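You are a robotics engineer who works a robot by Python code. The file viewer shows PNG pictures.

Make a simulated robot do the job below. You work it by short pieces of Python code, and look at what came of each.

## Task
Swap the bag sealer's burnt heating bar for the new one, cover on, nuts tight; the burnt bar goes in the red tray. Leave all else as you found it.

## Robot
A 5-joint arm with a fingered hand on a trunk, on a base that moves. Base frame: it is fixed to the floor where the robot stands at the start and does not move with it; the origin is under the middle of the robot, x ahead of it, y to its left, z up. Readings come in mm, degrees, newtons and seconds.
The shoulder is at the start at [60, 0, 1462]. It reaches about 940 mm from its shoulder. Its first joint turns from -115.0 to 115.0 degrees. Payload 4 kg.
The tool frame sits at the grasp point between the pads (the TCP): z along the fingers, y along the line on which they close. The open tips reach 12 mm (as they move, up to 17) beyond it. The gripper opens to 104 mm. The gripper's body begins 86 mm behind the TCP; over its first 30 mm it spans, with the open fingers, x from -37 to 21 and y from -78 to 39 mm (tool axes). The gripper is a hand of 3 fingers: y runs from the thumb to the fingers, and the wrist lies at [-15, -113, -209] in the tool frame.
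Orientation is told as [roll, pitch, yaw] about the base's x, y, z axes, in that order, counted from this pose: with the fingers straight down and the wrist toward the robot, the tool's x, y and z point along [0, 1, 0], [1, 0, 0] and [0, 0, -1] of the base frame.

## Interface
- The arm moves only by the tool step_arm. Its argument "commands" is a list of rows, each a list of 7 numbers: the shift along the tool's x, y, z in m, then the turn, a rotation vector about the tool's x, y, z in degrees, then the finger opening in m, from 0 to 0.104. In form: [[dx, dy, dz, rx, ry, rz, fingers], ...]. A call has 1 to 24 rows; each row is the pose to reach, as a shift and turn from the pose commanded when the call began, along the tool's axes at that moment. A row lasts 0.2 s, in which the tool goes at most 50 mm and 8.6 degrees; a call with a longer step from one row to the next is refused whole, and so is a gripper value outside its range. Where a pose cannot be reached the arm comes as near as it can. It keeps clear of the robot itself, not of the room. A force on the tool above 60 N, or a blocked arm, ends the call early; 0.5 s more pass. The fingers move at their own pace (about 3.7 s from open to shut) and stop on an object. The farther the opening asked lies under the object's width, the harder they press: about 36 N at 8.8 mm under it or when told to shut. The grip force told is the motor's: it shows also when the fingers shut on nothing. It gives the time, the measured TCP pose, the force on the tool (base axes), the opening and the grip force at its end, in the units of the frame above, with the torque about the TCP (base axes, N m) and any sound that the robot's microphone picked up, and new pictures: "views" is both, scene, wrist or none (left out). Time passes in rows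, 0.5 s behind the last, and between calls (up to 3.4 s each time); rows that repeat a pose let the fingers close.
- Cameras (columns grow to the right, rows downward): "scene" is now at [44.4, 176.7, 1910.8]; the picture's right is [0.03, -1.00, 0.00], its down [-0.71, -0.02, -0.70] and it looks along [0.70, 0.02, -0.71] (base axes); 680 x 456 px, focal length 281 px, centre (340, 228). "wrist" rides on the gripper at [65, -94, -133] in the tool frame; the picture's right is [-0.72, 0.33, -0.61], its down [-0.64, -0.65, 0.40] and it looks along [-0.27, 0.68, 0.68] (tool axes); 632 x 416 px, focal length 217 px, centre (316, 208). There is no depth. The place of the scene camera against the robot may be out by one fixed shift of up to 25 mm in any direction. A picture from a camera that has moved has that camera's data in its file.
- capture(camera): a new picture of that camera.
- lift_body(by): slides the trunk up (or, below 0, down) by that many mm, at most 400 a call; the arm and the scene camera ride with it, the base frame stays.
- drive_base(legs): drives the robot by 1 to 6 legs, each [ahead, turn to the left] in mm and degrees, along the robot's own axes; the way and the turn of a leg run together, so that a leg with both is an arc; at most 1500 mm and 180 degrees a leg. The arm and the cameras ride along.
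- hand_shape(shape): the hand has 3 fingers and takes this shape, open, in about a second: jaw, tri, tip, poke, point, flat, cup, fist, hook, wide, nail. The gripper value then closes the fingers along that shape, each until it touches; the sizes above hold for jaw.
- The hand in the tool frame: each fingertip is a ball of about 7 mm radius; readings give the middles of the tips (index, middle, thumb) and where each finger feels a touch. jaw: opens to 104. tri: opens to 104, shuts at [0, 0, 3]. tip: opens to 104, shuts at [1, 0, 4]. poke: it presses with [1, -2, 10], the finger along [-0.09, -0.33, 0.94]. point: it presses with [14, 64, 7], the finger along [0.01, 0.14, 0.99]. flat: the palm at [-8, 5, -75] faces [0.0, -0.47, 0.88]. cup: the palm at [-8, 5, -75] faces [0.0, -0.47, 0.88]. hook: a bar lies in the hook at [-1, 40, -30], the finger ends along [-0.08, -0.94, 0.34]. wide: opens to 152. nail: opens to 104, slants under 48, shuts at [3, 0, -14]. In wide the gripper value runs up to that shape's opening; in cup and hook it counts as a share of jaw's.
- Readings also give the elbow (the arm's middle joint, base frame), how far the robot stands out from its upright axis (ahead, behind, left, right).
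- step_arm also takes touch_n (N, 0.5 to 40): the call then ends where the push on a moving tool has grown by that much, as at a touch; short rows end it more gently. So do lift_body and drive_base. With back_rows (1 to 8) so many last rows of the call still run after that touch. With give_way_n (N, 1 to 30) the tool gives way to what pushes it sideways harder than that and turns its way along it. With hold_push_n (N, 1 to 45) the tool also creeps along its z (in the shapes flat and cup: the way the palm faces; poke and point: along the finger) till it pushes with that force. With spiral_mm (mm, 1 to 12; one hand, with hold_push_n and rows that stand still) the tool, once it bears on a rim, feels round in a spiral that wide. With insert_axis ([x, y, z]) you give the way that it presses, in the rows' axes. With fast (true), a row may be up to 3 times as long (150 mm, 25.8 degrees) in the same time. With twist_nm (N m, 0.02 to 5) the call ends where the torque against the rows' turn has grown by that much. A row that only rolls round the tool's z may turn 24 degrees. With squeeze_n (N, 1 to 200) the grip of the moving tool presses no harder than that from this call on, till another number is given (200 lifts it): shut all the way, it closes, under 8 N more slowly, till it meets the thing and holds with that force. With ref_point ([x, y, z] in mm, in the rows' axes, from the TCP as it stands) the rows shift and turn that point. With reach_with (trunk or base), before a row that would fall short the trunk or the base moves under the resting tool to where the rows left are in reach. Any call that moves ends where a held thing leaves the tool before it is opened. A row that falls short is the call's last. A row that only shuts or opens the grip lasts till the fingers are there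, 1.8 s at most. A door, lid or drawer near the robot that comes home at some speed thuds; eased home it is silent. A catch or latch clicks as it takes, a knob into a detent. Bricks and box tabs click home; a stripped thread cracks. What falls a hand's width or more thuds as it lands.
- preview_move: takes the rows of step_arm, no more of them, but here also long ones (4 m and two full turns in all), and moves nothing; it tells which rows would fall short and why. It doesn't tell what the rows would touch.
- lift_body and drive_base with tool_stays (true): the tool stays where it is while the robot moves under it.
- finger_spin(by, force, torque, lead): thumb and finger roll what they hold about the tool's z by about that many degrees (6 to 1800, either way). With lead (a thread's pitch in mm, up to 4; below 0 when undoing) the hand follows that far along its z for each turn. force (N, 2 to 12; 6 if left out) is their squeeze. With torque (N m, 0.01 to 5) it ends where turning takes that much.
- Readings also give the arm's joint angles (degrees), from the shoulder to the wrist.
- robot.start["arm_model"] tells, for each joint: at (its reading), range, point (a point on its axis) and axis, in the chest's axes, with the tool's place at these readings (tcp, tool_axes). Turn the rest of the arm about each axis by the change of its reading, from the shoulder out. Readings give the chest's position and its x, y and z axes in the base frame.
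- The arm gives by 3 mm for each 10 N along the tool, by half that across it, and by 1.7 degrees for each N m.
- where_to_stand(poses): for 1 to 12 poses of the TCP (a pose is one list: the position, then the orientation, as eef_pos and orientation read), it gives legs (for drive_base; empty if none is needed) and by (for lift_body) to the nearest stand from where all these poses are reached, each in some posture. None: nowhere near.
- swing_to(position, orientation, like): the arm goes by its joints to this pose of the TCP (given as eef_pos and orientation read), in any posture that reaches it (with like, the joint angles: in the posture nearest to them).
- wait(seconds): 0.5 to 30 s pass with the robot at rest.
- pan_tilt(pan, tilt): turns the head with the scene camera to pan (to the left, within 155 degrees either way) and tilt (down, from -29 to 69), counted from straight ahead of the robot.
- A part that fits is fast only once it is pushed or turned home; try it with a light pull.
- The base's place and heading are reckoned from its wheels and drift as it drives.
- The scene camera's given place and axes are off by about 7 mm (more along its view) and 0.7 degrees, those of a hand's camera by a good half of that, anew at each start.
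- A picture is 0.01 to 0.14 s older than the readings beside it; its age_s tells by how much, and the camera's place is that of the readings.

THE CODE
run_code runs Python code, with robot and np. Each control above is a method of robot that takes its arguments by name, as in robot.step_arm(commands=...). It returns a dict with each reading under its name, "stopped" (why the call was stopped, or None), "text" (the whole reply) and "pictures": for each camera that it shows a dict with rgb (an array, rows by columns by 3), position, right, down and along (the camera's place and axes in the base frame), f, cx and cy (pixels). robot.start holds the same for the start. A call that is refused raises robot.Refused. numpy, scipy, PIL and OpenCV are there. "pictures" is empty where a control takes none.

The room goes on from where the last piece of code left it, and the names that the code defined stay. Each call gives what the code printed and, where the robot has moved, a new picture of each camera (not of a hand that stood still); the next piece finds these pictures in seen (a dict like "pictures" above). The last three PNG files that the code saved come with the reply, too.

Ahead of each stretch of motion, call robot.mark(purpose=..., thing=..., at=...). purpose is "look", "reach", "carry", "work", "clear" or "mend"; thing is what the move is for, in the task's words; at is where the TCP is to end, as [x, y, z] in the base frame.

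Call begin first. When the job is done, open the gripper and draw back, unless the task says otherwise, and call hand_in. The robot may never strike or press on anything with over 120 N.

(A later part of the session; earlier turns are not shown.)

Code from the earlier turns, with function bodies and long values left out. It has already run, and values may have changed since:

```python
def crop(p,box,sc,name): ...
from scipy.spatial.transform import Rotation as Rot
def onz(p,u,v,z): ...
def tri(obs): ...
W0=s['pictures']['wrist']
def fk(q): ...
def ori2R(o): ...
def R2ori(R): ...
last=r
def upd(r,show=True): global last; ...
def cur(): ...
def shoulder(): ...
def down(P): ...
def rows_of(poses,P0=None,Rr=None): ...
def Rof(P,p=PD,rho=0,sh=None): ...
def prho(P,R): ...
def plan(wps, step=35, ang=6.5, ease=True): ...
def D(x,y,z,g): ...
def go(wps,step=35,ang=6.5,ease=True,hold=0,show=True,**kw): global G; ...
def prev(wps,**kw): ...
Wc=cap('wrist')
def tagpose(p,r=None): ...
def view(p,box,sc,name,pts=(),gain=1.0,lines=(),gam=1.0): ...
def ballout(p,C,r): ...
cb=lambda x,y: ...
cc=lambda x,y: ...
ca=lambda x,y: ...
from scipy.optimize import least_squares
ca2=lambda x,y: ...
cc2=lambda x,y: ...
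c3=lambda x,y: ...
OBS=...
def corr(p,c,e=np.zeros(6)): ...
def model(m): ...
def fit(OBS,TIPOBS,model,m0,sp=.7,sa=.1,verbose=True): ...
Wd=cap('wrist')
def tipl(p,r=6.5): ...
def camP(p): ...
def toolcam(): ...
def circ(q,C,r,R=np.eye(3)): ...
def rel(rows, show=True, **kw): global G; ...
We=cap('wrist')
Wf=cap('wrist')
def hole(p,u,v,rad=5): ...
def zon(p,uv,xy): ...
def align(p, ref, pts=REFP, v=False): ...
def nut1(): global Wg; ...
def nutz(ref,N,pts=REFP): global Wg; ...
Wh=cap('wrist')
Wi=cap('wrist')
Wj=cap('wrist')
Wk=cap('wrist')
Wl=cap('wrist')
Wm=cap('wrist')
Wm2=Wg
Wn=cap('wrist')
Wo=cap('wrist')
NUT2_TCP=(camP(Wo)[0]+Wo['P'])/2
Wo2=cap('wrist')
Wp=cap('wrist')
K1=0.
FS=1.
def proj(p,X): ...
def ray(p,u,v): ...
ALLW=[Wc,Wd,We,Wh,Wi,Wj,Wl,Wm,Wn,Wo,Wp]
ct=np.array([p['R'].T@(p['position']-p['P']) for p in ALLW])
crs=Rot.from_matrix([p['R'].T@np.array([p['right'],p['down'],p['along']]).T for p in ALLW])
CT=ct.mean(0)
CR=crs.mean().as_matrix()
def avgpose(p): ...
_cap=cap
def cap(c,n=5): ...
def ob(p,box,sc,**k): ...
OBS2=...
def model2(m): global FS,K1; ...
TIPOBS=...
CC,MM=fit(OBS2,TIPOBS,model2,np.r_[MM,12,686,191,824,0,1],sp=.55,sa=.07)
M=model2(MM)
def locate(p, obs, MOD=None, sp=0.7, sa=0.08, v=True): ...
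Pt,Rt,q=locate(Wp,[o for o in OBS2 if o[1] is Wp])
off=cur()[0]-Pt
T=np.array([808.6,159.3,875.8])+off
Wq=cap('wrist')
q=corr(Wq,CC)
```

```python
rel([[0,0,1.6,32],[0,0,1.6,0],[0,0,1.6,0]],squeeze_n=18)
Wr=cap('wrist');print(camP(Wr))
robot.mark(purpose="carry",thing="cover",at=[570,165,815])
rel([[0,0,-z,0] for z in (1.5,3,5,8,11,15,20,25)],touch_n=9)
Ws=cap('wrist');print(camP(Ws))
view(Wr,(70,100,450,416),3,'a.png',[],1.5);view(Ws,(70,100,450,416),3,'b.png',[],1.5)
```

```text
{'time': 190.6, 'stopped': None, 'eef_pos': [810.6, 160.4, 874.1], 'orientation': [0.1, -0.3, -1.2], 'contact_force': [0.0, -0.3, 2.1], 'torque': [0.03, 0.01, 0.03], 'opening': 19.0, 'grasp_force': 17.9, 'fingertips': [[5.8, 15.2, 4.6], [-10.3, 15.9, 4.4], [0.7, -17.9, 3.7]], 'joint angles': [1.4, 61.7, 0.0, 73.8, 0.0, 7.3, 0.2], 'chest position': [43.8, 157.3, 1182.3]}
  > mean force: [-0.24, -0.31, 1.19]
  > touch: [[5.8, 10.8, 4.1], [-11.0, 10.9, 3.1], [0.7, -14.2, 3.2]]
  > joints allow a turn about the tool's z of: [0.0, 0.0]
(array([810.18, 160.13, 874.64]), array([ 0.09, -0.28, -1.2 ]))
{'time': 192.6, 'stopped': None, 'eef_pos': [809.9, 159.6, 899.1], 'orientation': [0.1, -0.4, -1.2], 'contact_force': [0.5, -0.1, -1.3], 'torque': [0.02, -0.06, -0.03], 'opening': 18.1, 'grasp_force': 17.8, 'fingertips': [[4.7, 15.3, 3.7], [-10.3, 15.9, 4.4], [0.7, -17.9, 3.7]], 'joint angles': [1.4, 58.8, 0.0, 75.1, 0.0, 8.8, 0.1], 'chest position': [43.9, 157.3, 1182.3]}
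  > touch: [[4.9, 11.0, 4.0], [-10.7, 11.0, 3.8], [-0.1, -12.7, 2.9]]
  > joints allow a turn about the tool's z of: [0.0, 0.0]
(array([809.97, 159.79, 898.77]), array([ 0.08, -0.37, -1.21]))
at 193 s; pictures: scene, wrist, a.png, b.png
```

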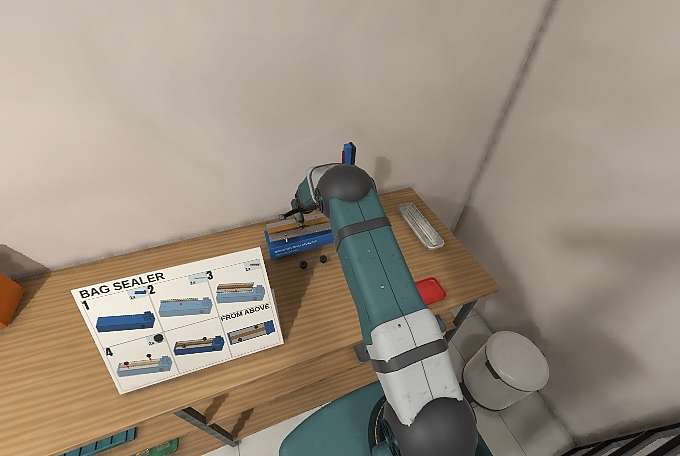

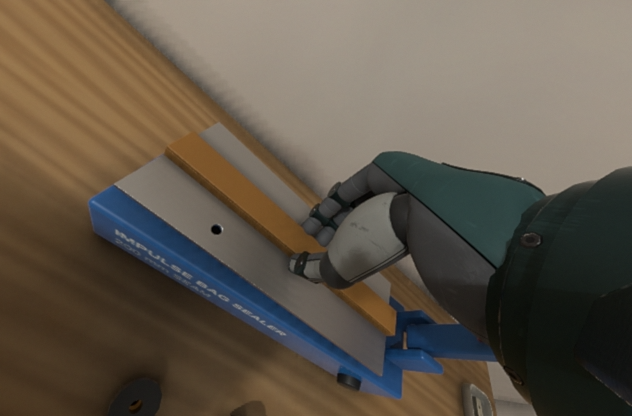

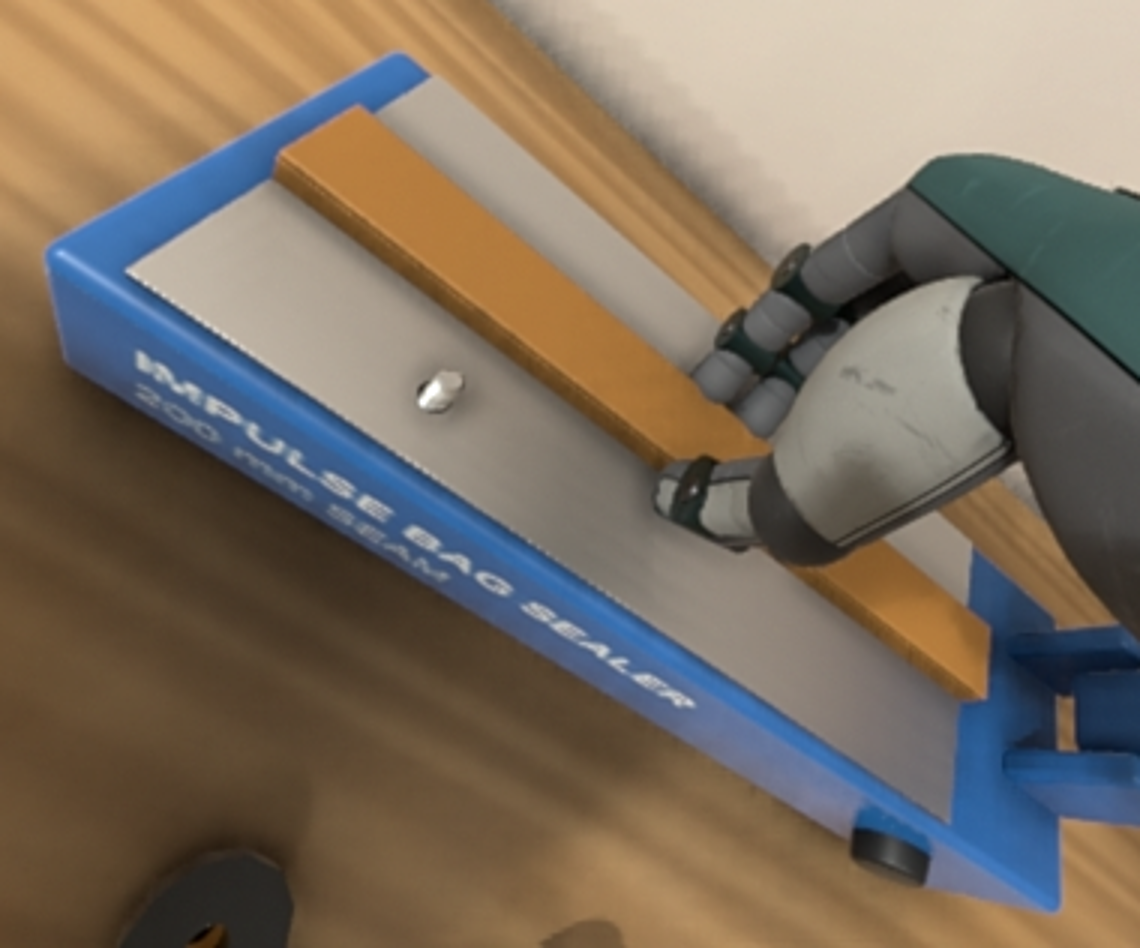

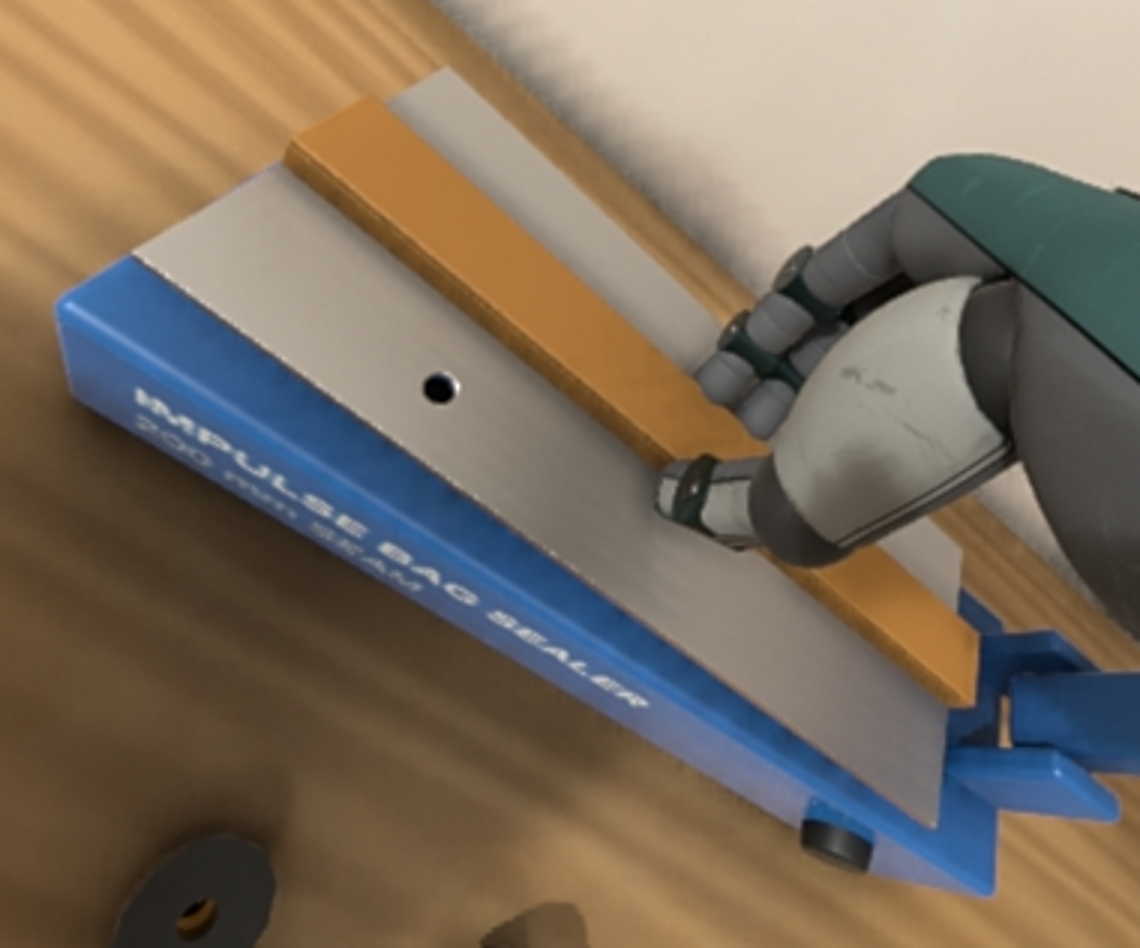

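```python
go([D(795,160,907,0),D(690,162,900,0),D(595,164,862,0),D(582,164,824,0)],step=24,show=False)
P=cur()[0];print(P,last['stopped'])
go([D(P[0],P[1],806,0)],step=2,ease=False,touch_n=3)
Wt=cap('wrist');view(Wt,(70,0,490,416),2.5,'a.png',[],1.7);print(camP(Wt))
```

```text
[581.9 163.5 823. ] None
{'time': 197.7, 'stopped': "stopped in row 7: the force on the tool changed by as much as was asked; the commanded pose now lies on the row's line, as far along as the tool got", 'eef_pos': [580.2, 164.9, 815.6], 'orientation': [0.2, 0.1, -1.3], 'contact_force': [0.0, -0.3, 0.1], 'torque': [-0.01, -0.01, 0.02], 'opening': 18.0, 'grasp_force': 17.8, 'fingertips': [[4.7, 15.3, 3.7], [-11.1, 14.9, 3.9], [0.7, -17.9, 3.7]], 'joint angles': [1.4, 50.0, 0.0, 123.0, 0.0, -29.8, 0.3], 'chest position': [43.9, 157.3, 1182.4]}
  > touch: [[4.5, 11.0, 4.2], [-11.2, 10.7, 3.9], [-0.7, -12.8, 3.3]]
  > joints allow a turn about the tool's z of: [0.0, 0.0]
  > stopped in row 7: the force on the tool changed by as much as was asked; the commanded pose now lies on the row's line, as far along as the tool got
(array([580.48, 163.88, 815.75]), array([ 0.13,  0.2 , -1.3 ]))
at 198 s; pictures: scene, wrist, a.png
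```

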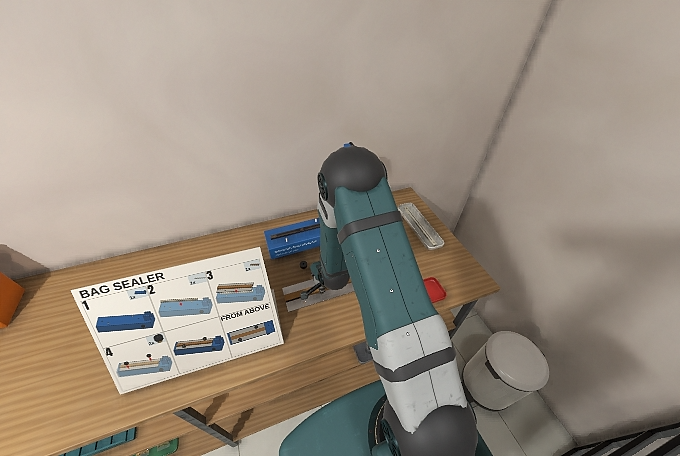

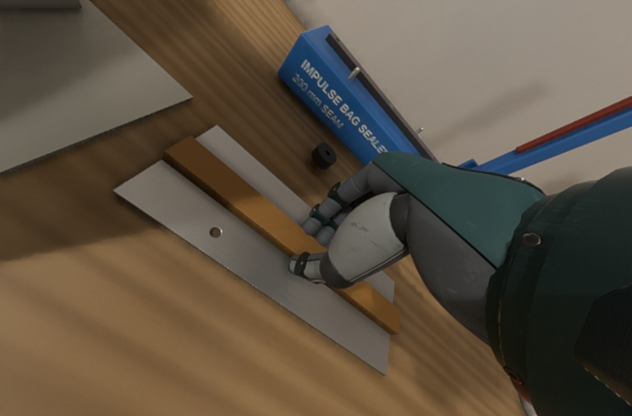

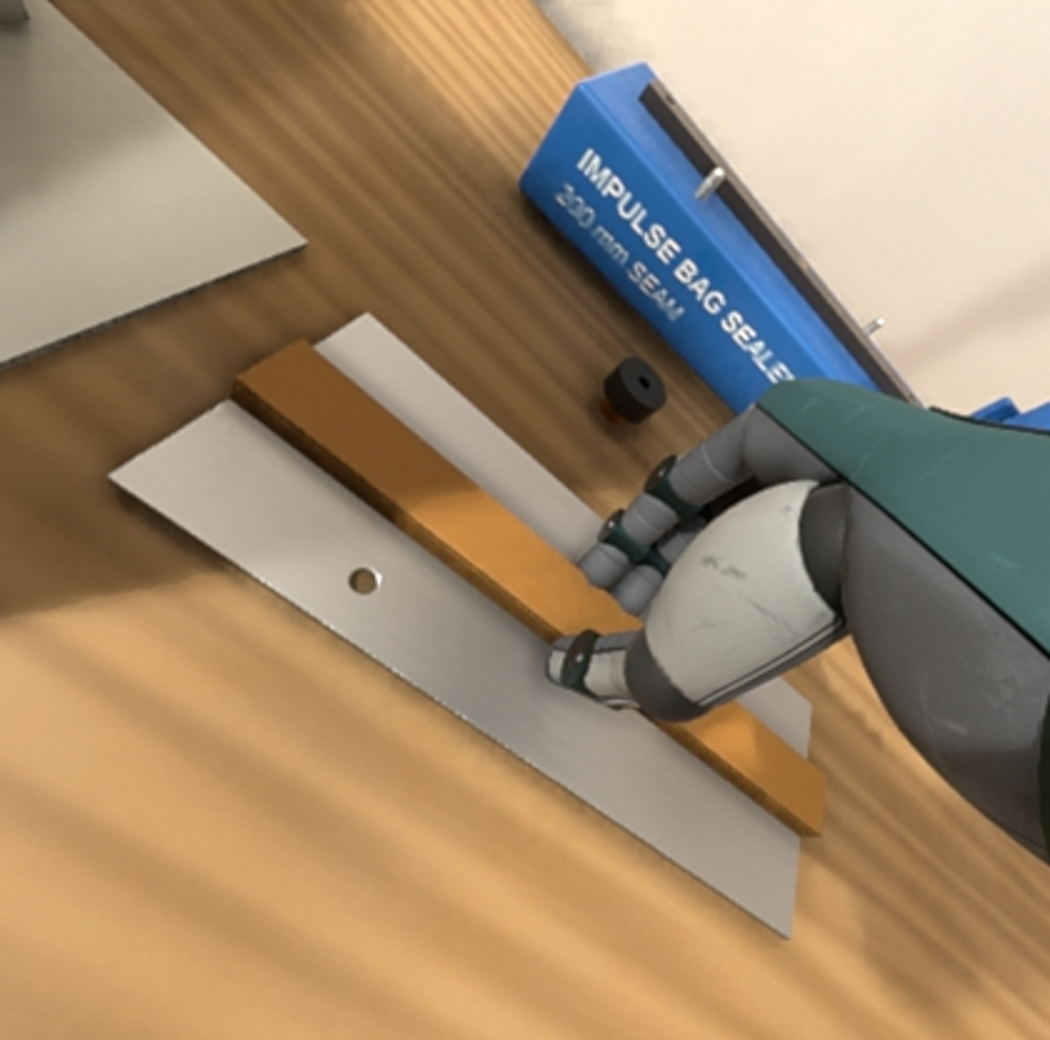

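```python
robot.mark(purpose="clear",thing="cover",at=[581,164,850])
rel([[0,0,.8,26],[0,0,.8,36]],show=False)
Wu=cap('wrist')
robot.mark(purpose="reach",thing="burnt heating bar",at=[809,159,873])
go([D(581,164,848,36),D(640,163,895,36),D(770,160,912,34),D(809,159,900,32)],step=32)
Wv=cap('wrist');Sv=cap('scene');q=corr(Wv,CC)
view(Wv,(140,125,300,275),7,'a.png',[proj(q,M[k]) for k in('s1','s2')],1.7)
view(Wv,(290,240,430,380),7,'b.png',[proj(q,M[k]) for k in('s1','s2')],1.7)
view(Wu,(290,15,460,185),6,'c.png',[proj(corr(Wu,CC),M[k]) for k in('s1','s2','t1')],2)
```

```text
{'time': 200.0, 'stopped': 'stopped in row 2: the held thing left the tool; the commanded pose is now the measured one', 'eef_pos': [581.6, 163.5, 839.5], 'orientation': [-0.2, -0.1, -0.8], 'contact_force': [0.6, 0.2, 0.5], 'torque': [-0.01, 0.01, 0.0], 'opening': 34.3, 'grasp_force': 0.2, 'fingertips': [[6.3, 26.2, 4.5], [-11.4, 26.4, 3.3], [0.5, -28.0, 3.1]], 'joint angles': [1.4, 45.7, 0.0, 124.9, 0.0, -27.9, -0.3], 'chest position': [44.2, 157.4, 1182.3]}
  > joints allow a turn about the tool's z of: [0.0, 0.0]
  > stopped in row 2: the held thing left the tool; the commanded pose is now the measured one
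at 200 s; pictures: scene, wrist, a.png, b.png, c.png
```

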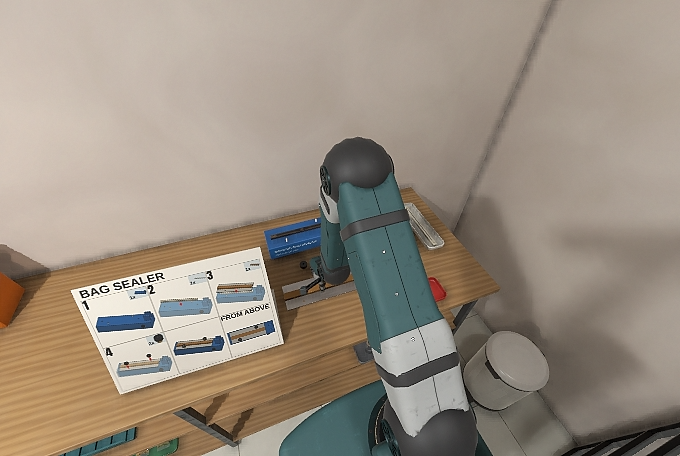

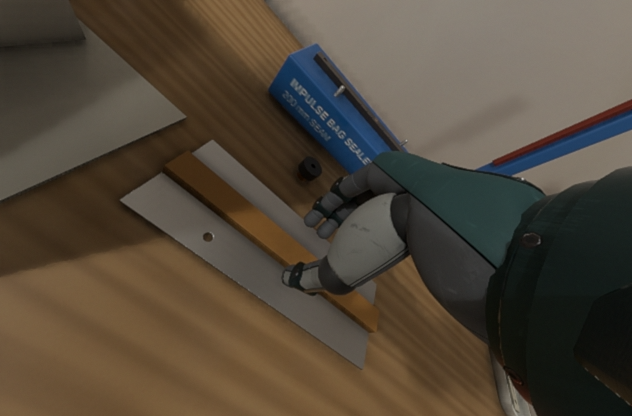

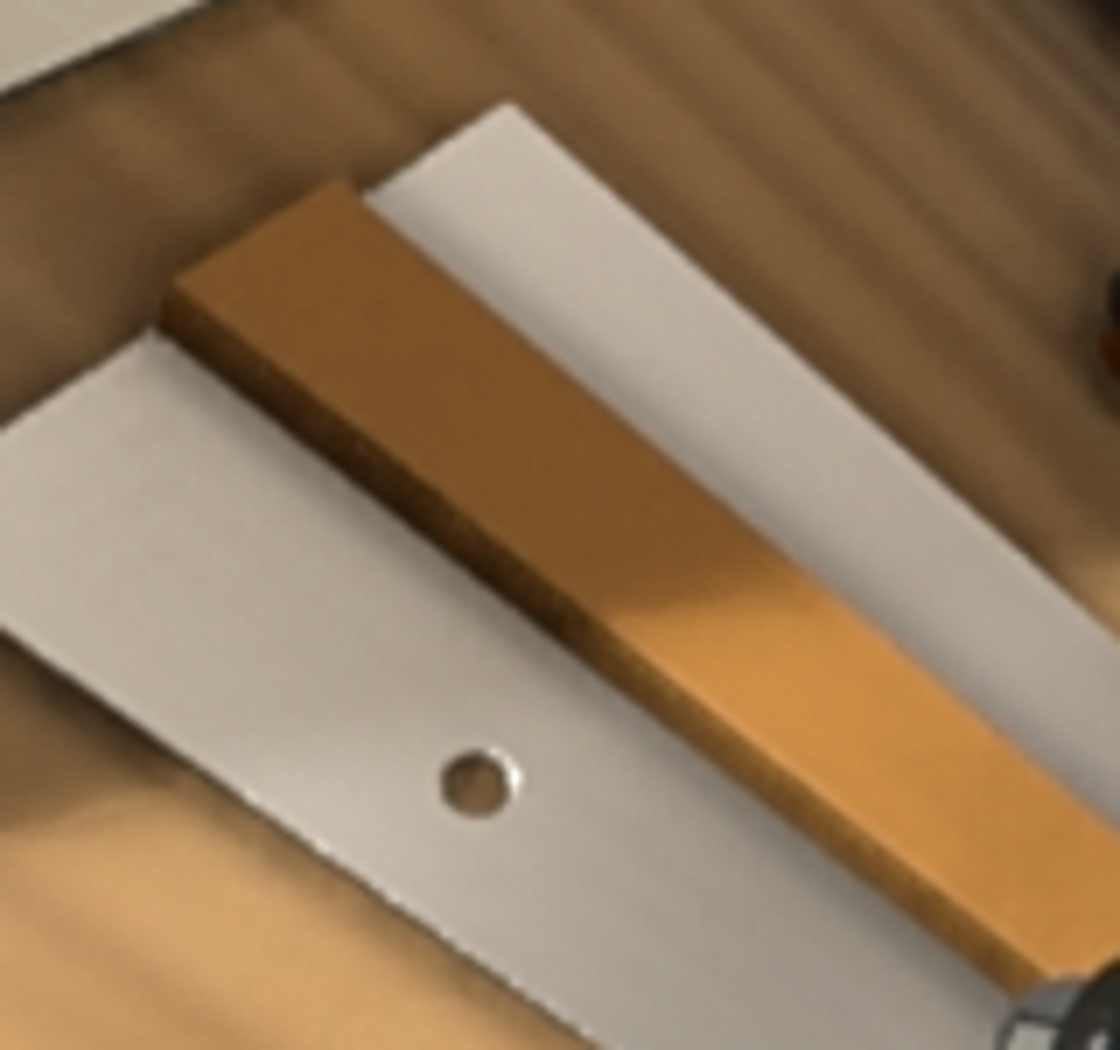

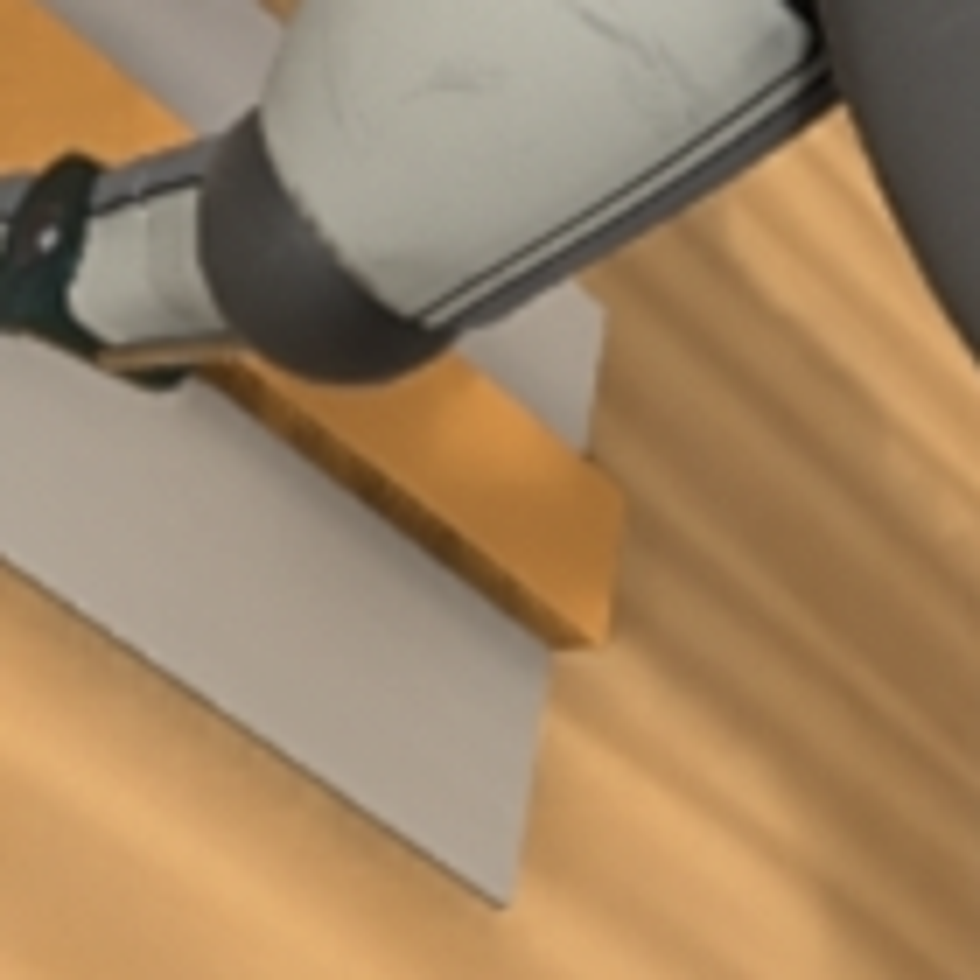

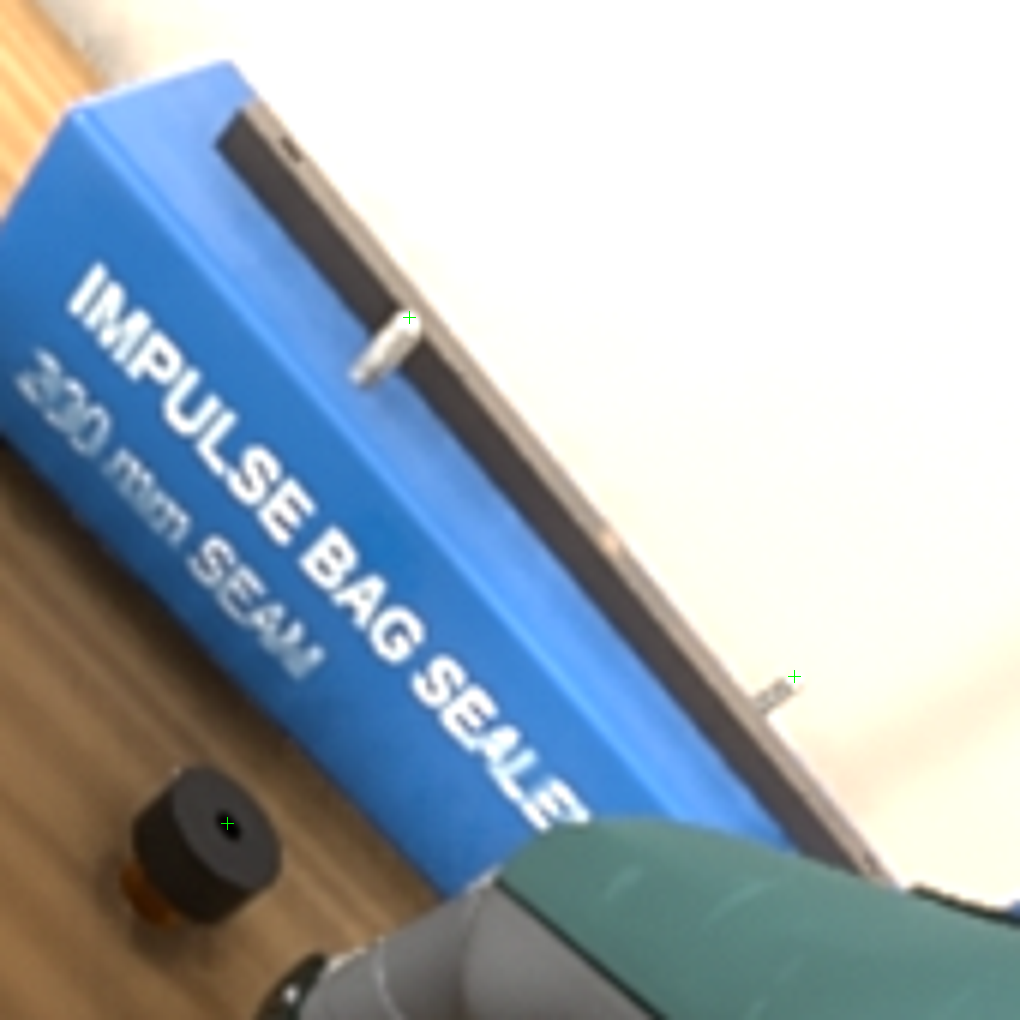

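```python
Wcov=Wv
go([D(630,163,890,36),D(765,160,912,34),D(809,159,898,32)],step=32)
Wv=cap('wrist');Sv=cap('scene');q=corr(Wv,CC)
view(Wv,(140,125,300,275),7,'a.png',[proj(q,M[k]) for k in('s1','s2')],1.7)
view(Wv,(290,240,430,380),7,'b.png',[proj(q,M[k]) for k in('s1','s2')],1.7)
```

```text
{'time': 202.6, 'stopped': None, 'eef_pos': [809.0, 158.9, 901.7], 'orientation': [0.1, -0.2, -1.3], 'contact_force': [-0.3, -0.8, -0.6], 'torque': [0.0, 0.02, 0.02], 'opening': 31.4, 'grasp_force': 0.1, 'fingertips': [[5.9, 23.3, 3.9], [-11.4, 22.8, 4.2], [-0.3, -24.3, 2.2]], 'joint angles': [1.5, 58.5, 0.0, 75.2, 0.0, 9.3, 0.2], 'chest position': [43.6, 157.4, 1182.4]}
  > joints allow a turn about the tool's z of: [0.0, 0.0]
at 203 s; pictures: scene, wrist, a.png, b.png
```

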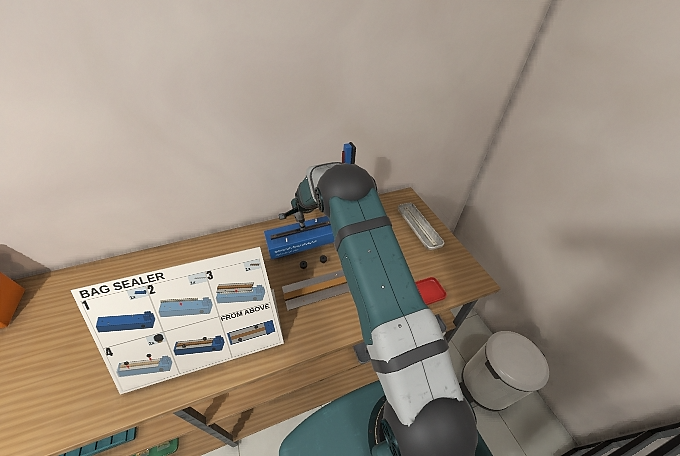

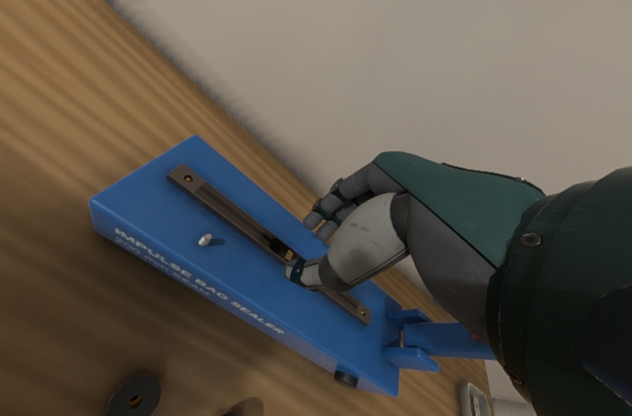

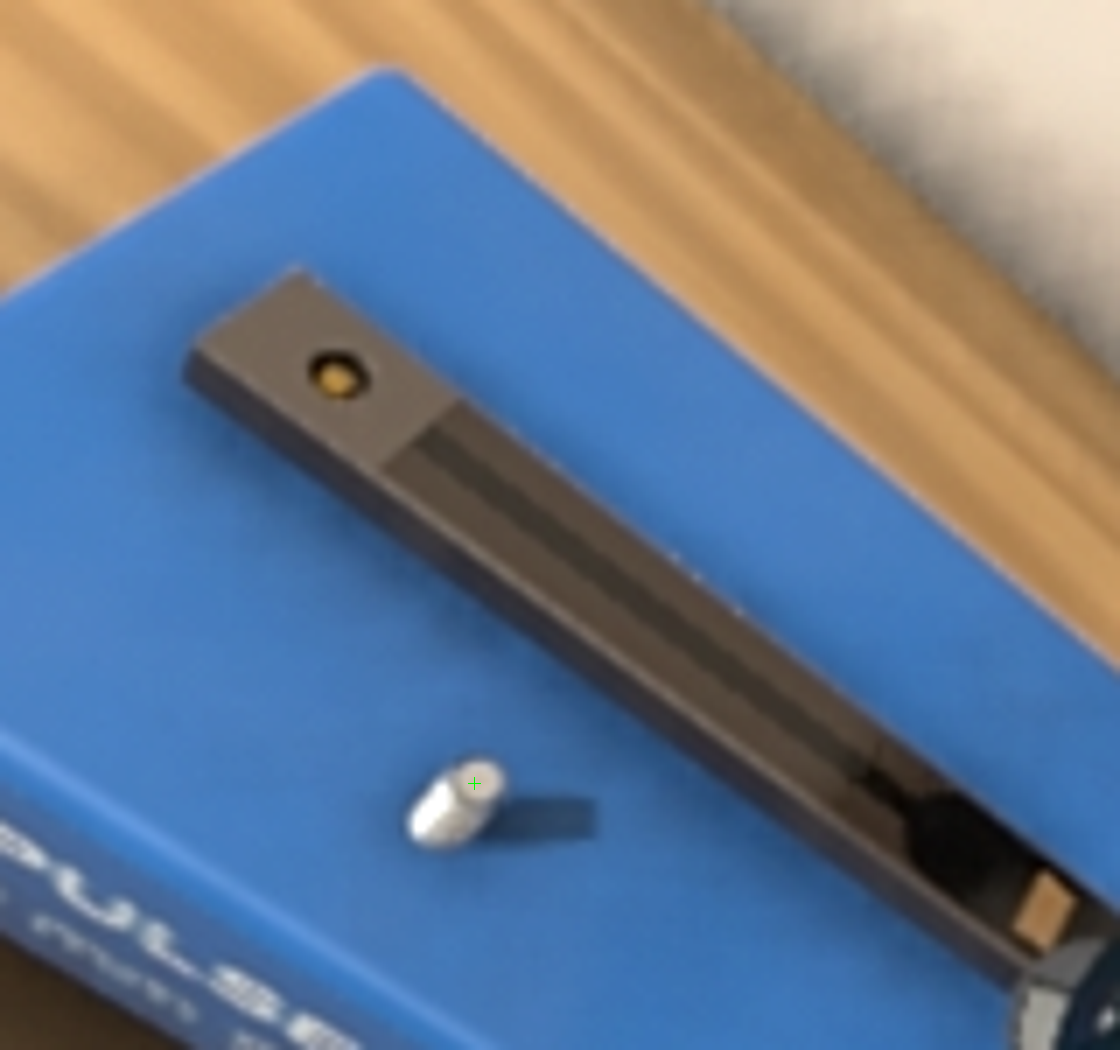

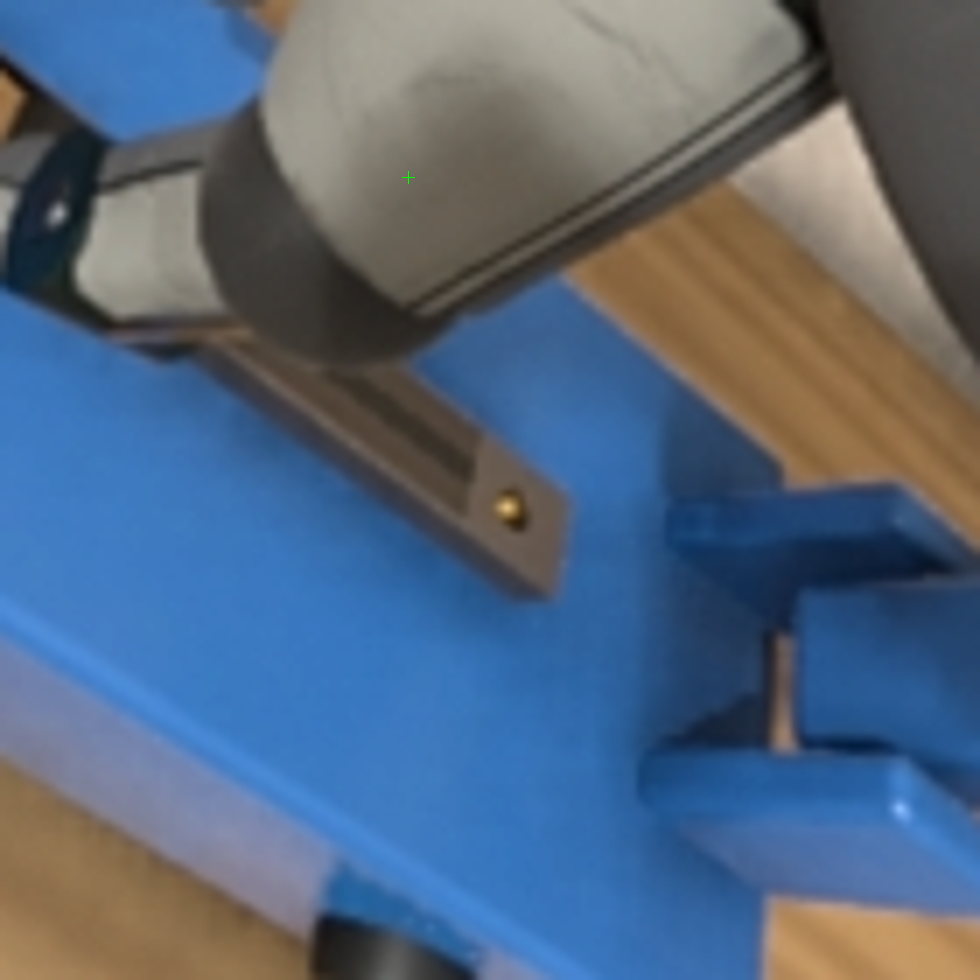

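```python
OBS3=OBS2+ob(Wv,(140,125),7,bfl=(196,343),bbl=(300,267),bfl0=(182,378),hl=(340,373),s1=(480,781))+ob(Wv,(290,240),7,bfr=(553,597),bbr=(572,499),bfr0=(520,601),hr=(513,510))\
 +ob(Wu,(290,15),6,bfl=(240,108),bfl0=(213,146),hl=(290,149),s1=(409,321),s2=(792,684),t1=(229,825),hr=(870,859))
def model3(m):
    o=model2(m);bx,by,byaw,L,w,zt,z0,hl=m[17:25];Rz=Rot.from_euler('z',byaw,degrees=True).as_matrix()
    for k,v in dict(bfl=(-w,L,zt),bbl=(w,L,zt),bfl0=(-w,L,z0),bfr=(-w,-L,zt),bbr=(w,-L,zt),bfr0=(-w,-L,z0),hl=(0,hl,zt),hr=(0,-hl,zt)).items(): o[k]=Rz@np.array(v)+[bx,by,0]
    return o
CC,MM=fit(OBS3,TIPOBS,model3,np.r_[MM[:17],808.6,157.8,-.6,116,8,869,860,104],sp=.55,sa=.07,verbose=False)
M=model3(MM);print({k:M[k] for k in('hl','hr','s1','s2')})
view(Sv,(255,135,465,325),5.5,'a.png',[proj(Sv,M[k]) for k in('s1','t1','hl')]+[proj(Sv,NUT2_TCP+[0,0,2])])
view(Sv,(385,190,465,315),9,'b.png')
view(Wm,(425,350,495,416),12,'c.png',gain=1.6)
```

```text
cam [-0.19  1.72 -6.08 -0.31  0.38 -0.05] [0.53 0.53 2.17 0.1  0.09 0.1 ]
model [808.58 157.81 863.16  -0.62 121.71  46.04  11.72  10.05  30.73  64.93
  23.42  11.68 685.39 190.48 824.15  -0.     1.   807.77 158.54  -1.23
 115.42   7.6  870.03 862.07 104.09] 
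 sd [1.29 0.84 1.49 0.14 0.3  0.15 0.1  0.22 0.13 0.18 0.3  0.3  1.49 0.77
 1.71 0.   0.   1.33 0.9  0.17 0.45 0.15 1.5  1.53 0.42]
{'hl': array([810.  , 262.6 , 870.03]), 'hr': array([805.53,  54.48, 870.03]), 's1': array([778.56, 223.08, 874.84]), 's2': array([838.6 ,  92.55, 874.84])}
at 203 s; pictures: a.png, b.png, c.png
```

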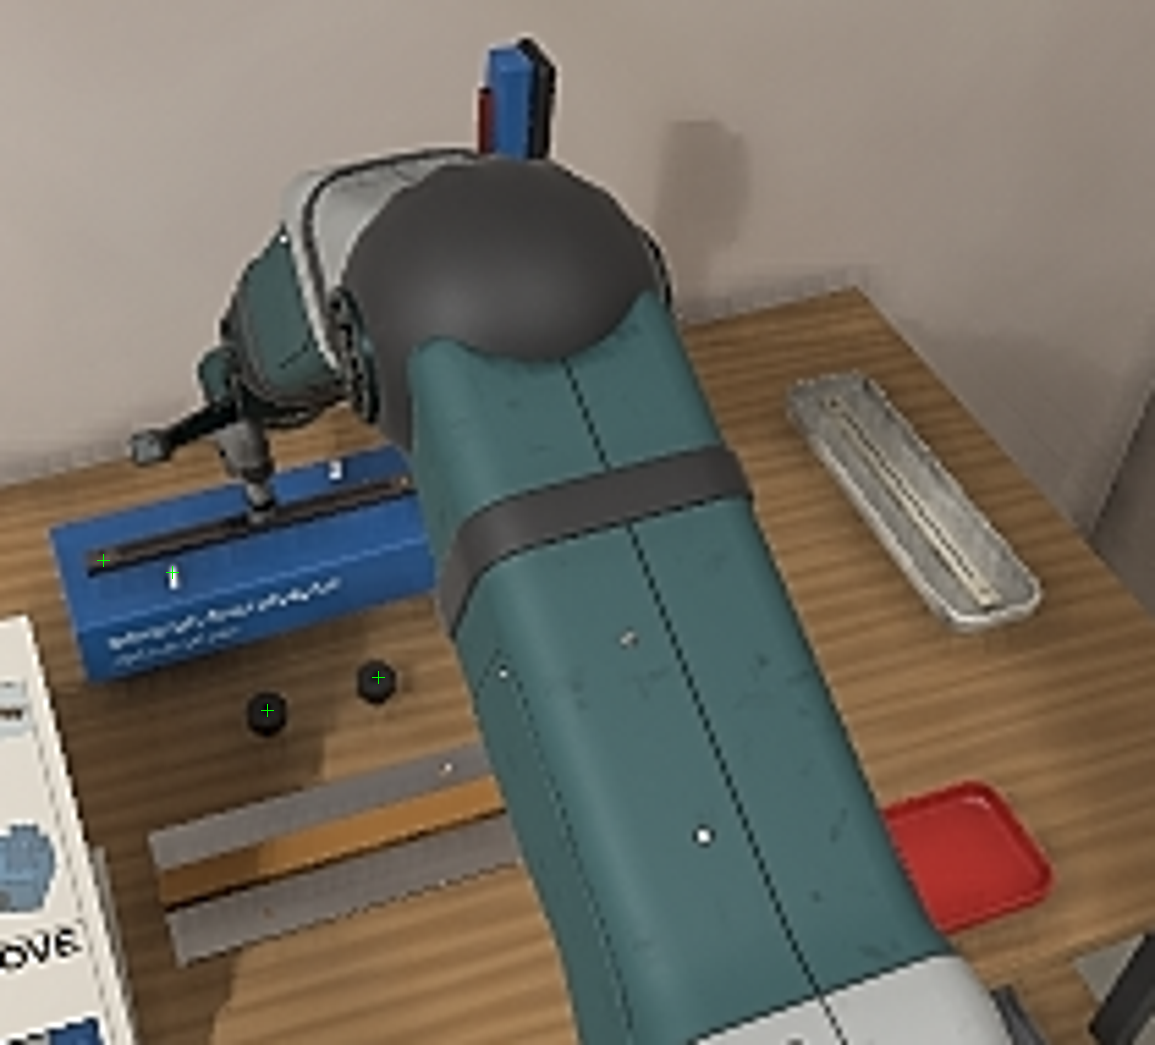

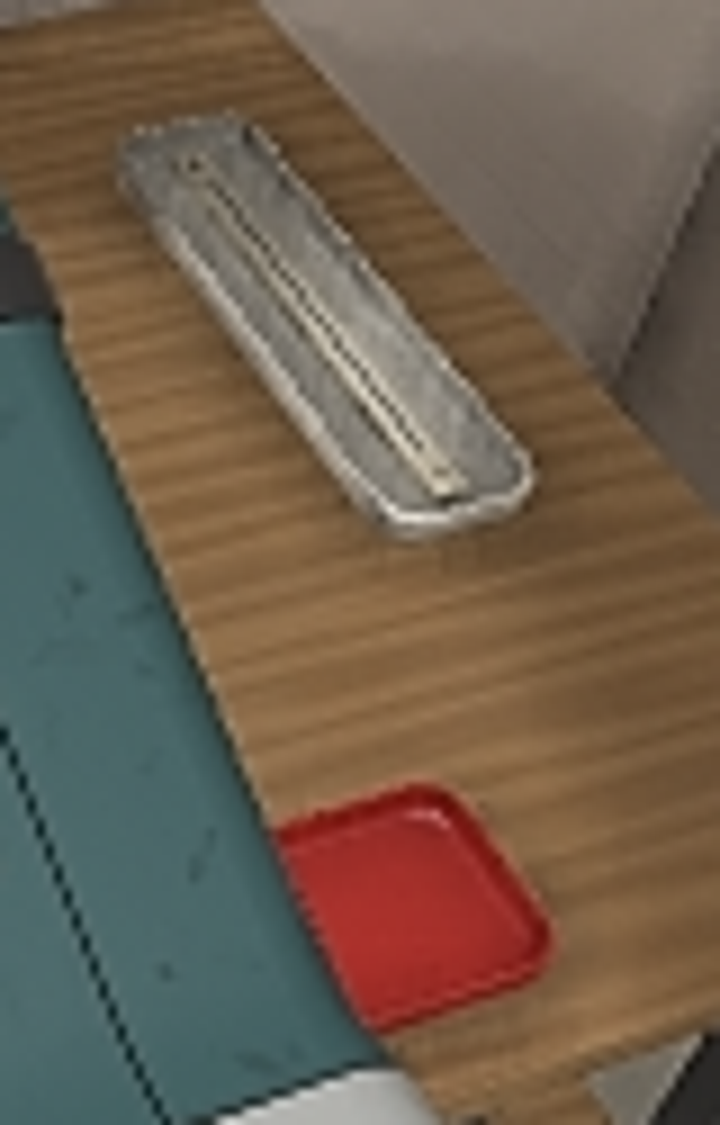

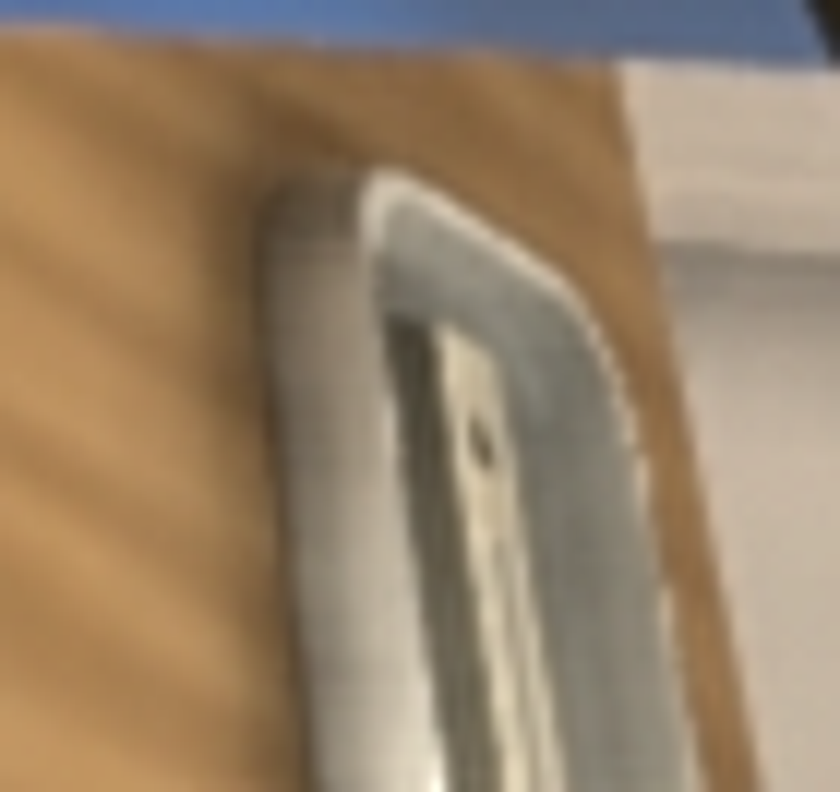

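```python
for n,(x,y) in dict(a=(437,783),b=(556,952),c=(273,832),d=(372,1033)).items(): print('red',n,onz(Sv,385+x/9,190+y/9,815))
print('red left',onz(corr(W0,CC),332,367,815),onz(corr(W0,CC),308,401,815))
print('new bar',onz(Sv,385+191/9,190+164/9,811),onz(Sv,385+440/9,190+474/9,811),onz(corr(Wm,CC),425+482/12,350+440/12,811))
off=cur()[0]-camP(Wv)[0]
T=np.array([808.2,159.3,873.])+off
go([D(T[0],T[1],T[2]+6,28)],step=8,show=False)
P=cur()[0]
go([D(P[0],P[1],P[2]-8,28)],step=1.2,ease=False,touch_n=1.5)
Ww=cap('wrist');q=corr(Ww,CC);print(camP(Ww))
view(Ww,(255,205,345,295),10,'a.png',[],2.,[ballout(toolcam(),t,6.5) for t in Ww['tips']])
```

```text
red a [ 475.   -211.99  815.  ]
red b [ 397.33 -209.57  815.  ]
red c [ 479.16 -141.61  815.  ]
red d [ 394.33 -129.06  815.  ]
red left [481.79  43.55 815.  ] [398.32  49.32 815.  ]
new bar [ 821.55 -311.56  811.  ] [ 609.73 -307.6   811.  ] [ 825.83 -318.94  811.  ]
{'time': 205.7, 'stopped': "stopped in row 7: the force on the tool changed by as much as was asked; the commanded pose now lies on the row's line, as far along as the tool got", 'eef_pos': [807.6, 161.0, 871.4], 'orientation': [-0.1, 0.0, -0.8], 'contact_force': [-0.3, -0.6, 0.6], 'torque': [0.0, -0.01, -0.01], 'opening': 27.6, 'grasp_force': 0.0, 'fingertips': [[5.5, 20.9, 3.8], [-10.9, 20.6, 3.4], [0.1, -22.7, 2.6]], 'joint angles': [1.3, 61.9, 0.0, 73.9, 0.0, 7.3, -0.2], 'chest position': [43.9, 157.4, 1182.3]}
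  > touch: [-, -, [3.5, -26.0, 11.7]]
  > joints allow a turn about the tool's z of: [0.0, 0.0]
  > stopped in row 7: the force on the tool changed by as much as was asked; the commanded pose now lies on the row's line, as far along as the tool got
(array([807.64, 160.94, 872.03]), array([-0.14,  0.06, -0.87]))
at 206 s; pictures: scene, wrist, a.png
```

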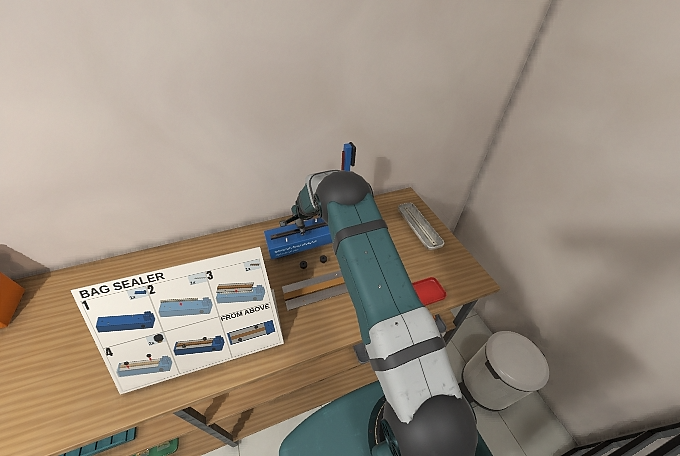

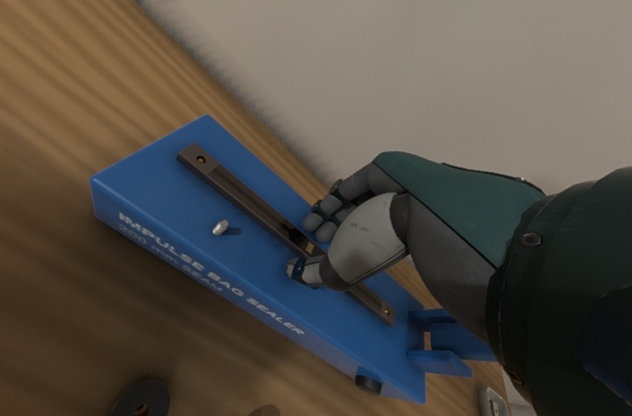

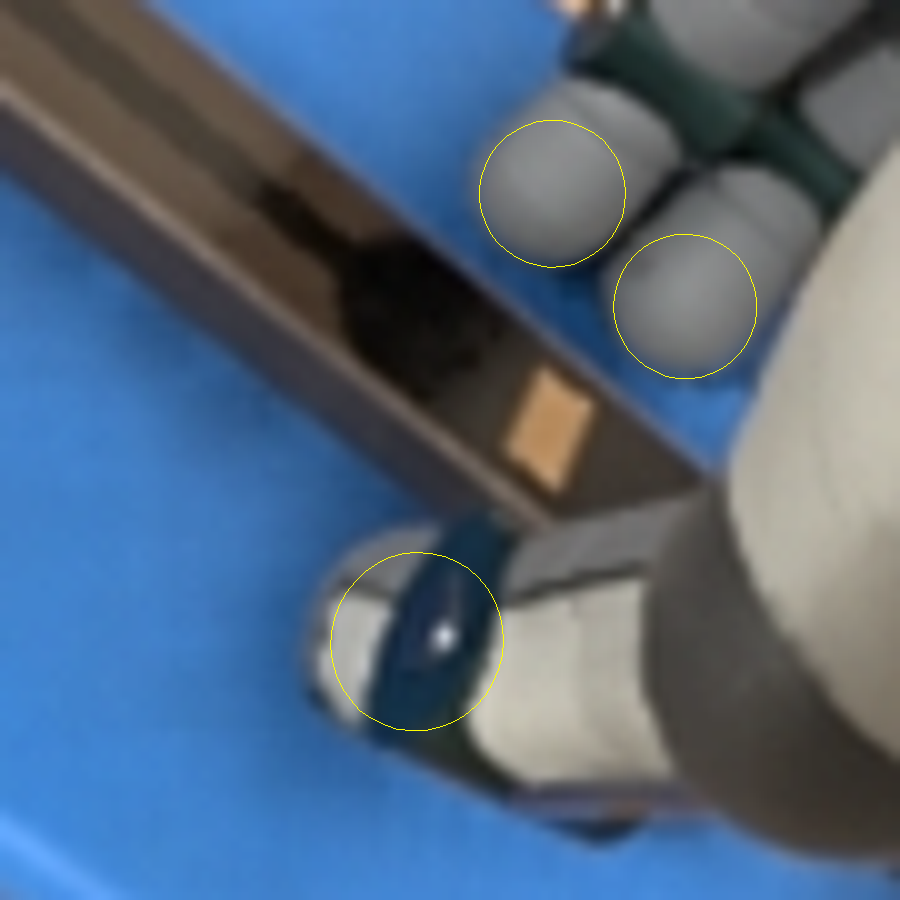

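```python
rel([[0,0,0,0],[0,0,0,0]],squeeze_n=12)
Wx=cap('wrist');print(camP(Wx))
robot.mark(purpose="carry",thing="burnt heating bar",at=[438,-83,822])
rel([[0,0,-z,0] for z in (1.5,3,5,8,11,15,20,25)],touch_n=9)
Wy=cap('wrist');print(camP(Wy))
view(Wx,(140,120,420,350),4,'a.png',[],1.7);view(Wy,(140,120,420,350),4,'b.png',[],1.7)
```

```text
{'time': 207.0, 'stopped': None, 'eef_pos': [808.7, 159.2, 872.1], 'orientation': [-0.1, 0.0, -0.9], 'contact_force': [0.6, -0.4, -0.4], 'torque': [0.01, -0.04, -0.04], 'opening': 13.3, 'grasp_force': 12.3, 'fingertips': [[6.9, 12.1, 4.0], [-11.2, 12.2, 3.1], [0.2, -13.1, 1.7]], 'joint angles': [1.4, 61.8, 0.0, 74.0, 0.0, 7.2, -0.2], 'chest position': [44.0, 157.3, 1182.3]}
  > mean force: [0.58, -0.05, 0.41]
  > touch: [[7.3, 8.2, 3.7], [-12.1, 8.4, 2.9], [-0.4, -7.8, 3.6]]
  > joints allow a turn about the tool's z of: [0.0, 0.0]
(array([808.32, 159.92, 872.4 ]), array([-0.16,  0.01, -0.87]))
{'time': 209.0, 'stopped': None, 'eef_pos': [808.5, 160.3, 896.9], 'orientation': [-0.1, 0.0, -0.8], 'contact_force': [-0.4, 1.0, -0.1], 'torque': [0.01, -0.03, 0.01], 'opening': 12.9, 'grasp_force': 11.8, 'fingertips': [[6.9, 12.1, 4.0], [-11.0, 12.7, 4.2], [0.2, -13.1, 1.7]], 'joint angles': [1.4, 59.0, 0.0, 75.0, 0.0, 9.0, -0.2], 'chest position': [43.9, 157.3, 1182.3]}
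  > touch: [[6.8, 7.4, 4.5], [-11.4, 8.9, 4.1], [0.3, -8.2, 3.0]]
  > joints allow a turn about the tool's z of: [0.0, 0.0]
(array([807.89, 160.19, 896.38]), array([-0.14,  0.03, -0.81]))
at 209 s; pictures: scene, wrist, a.png, b.png
```

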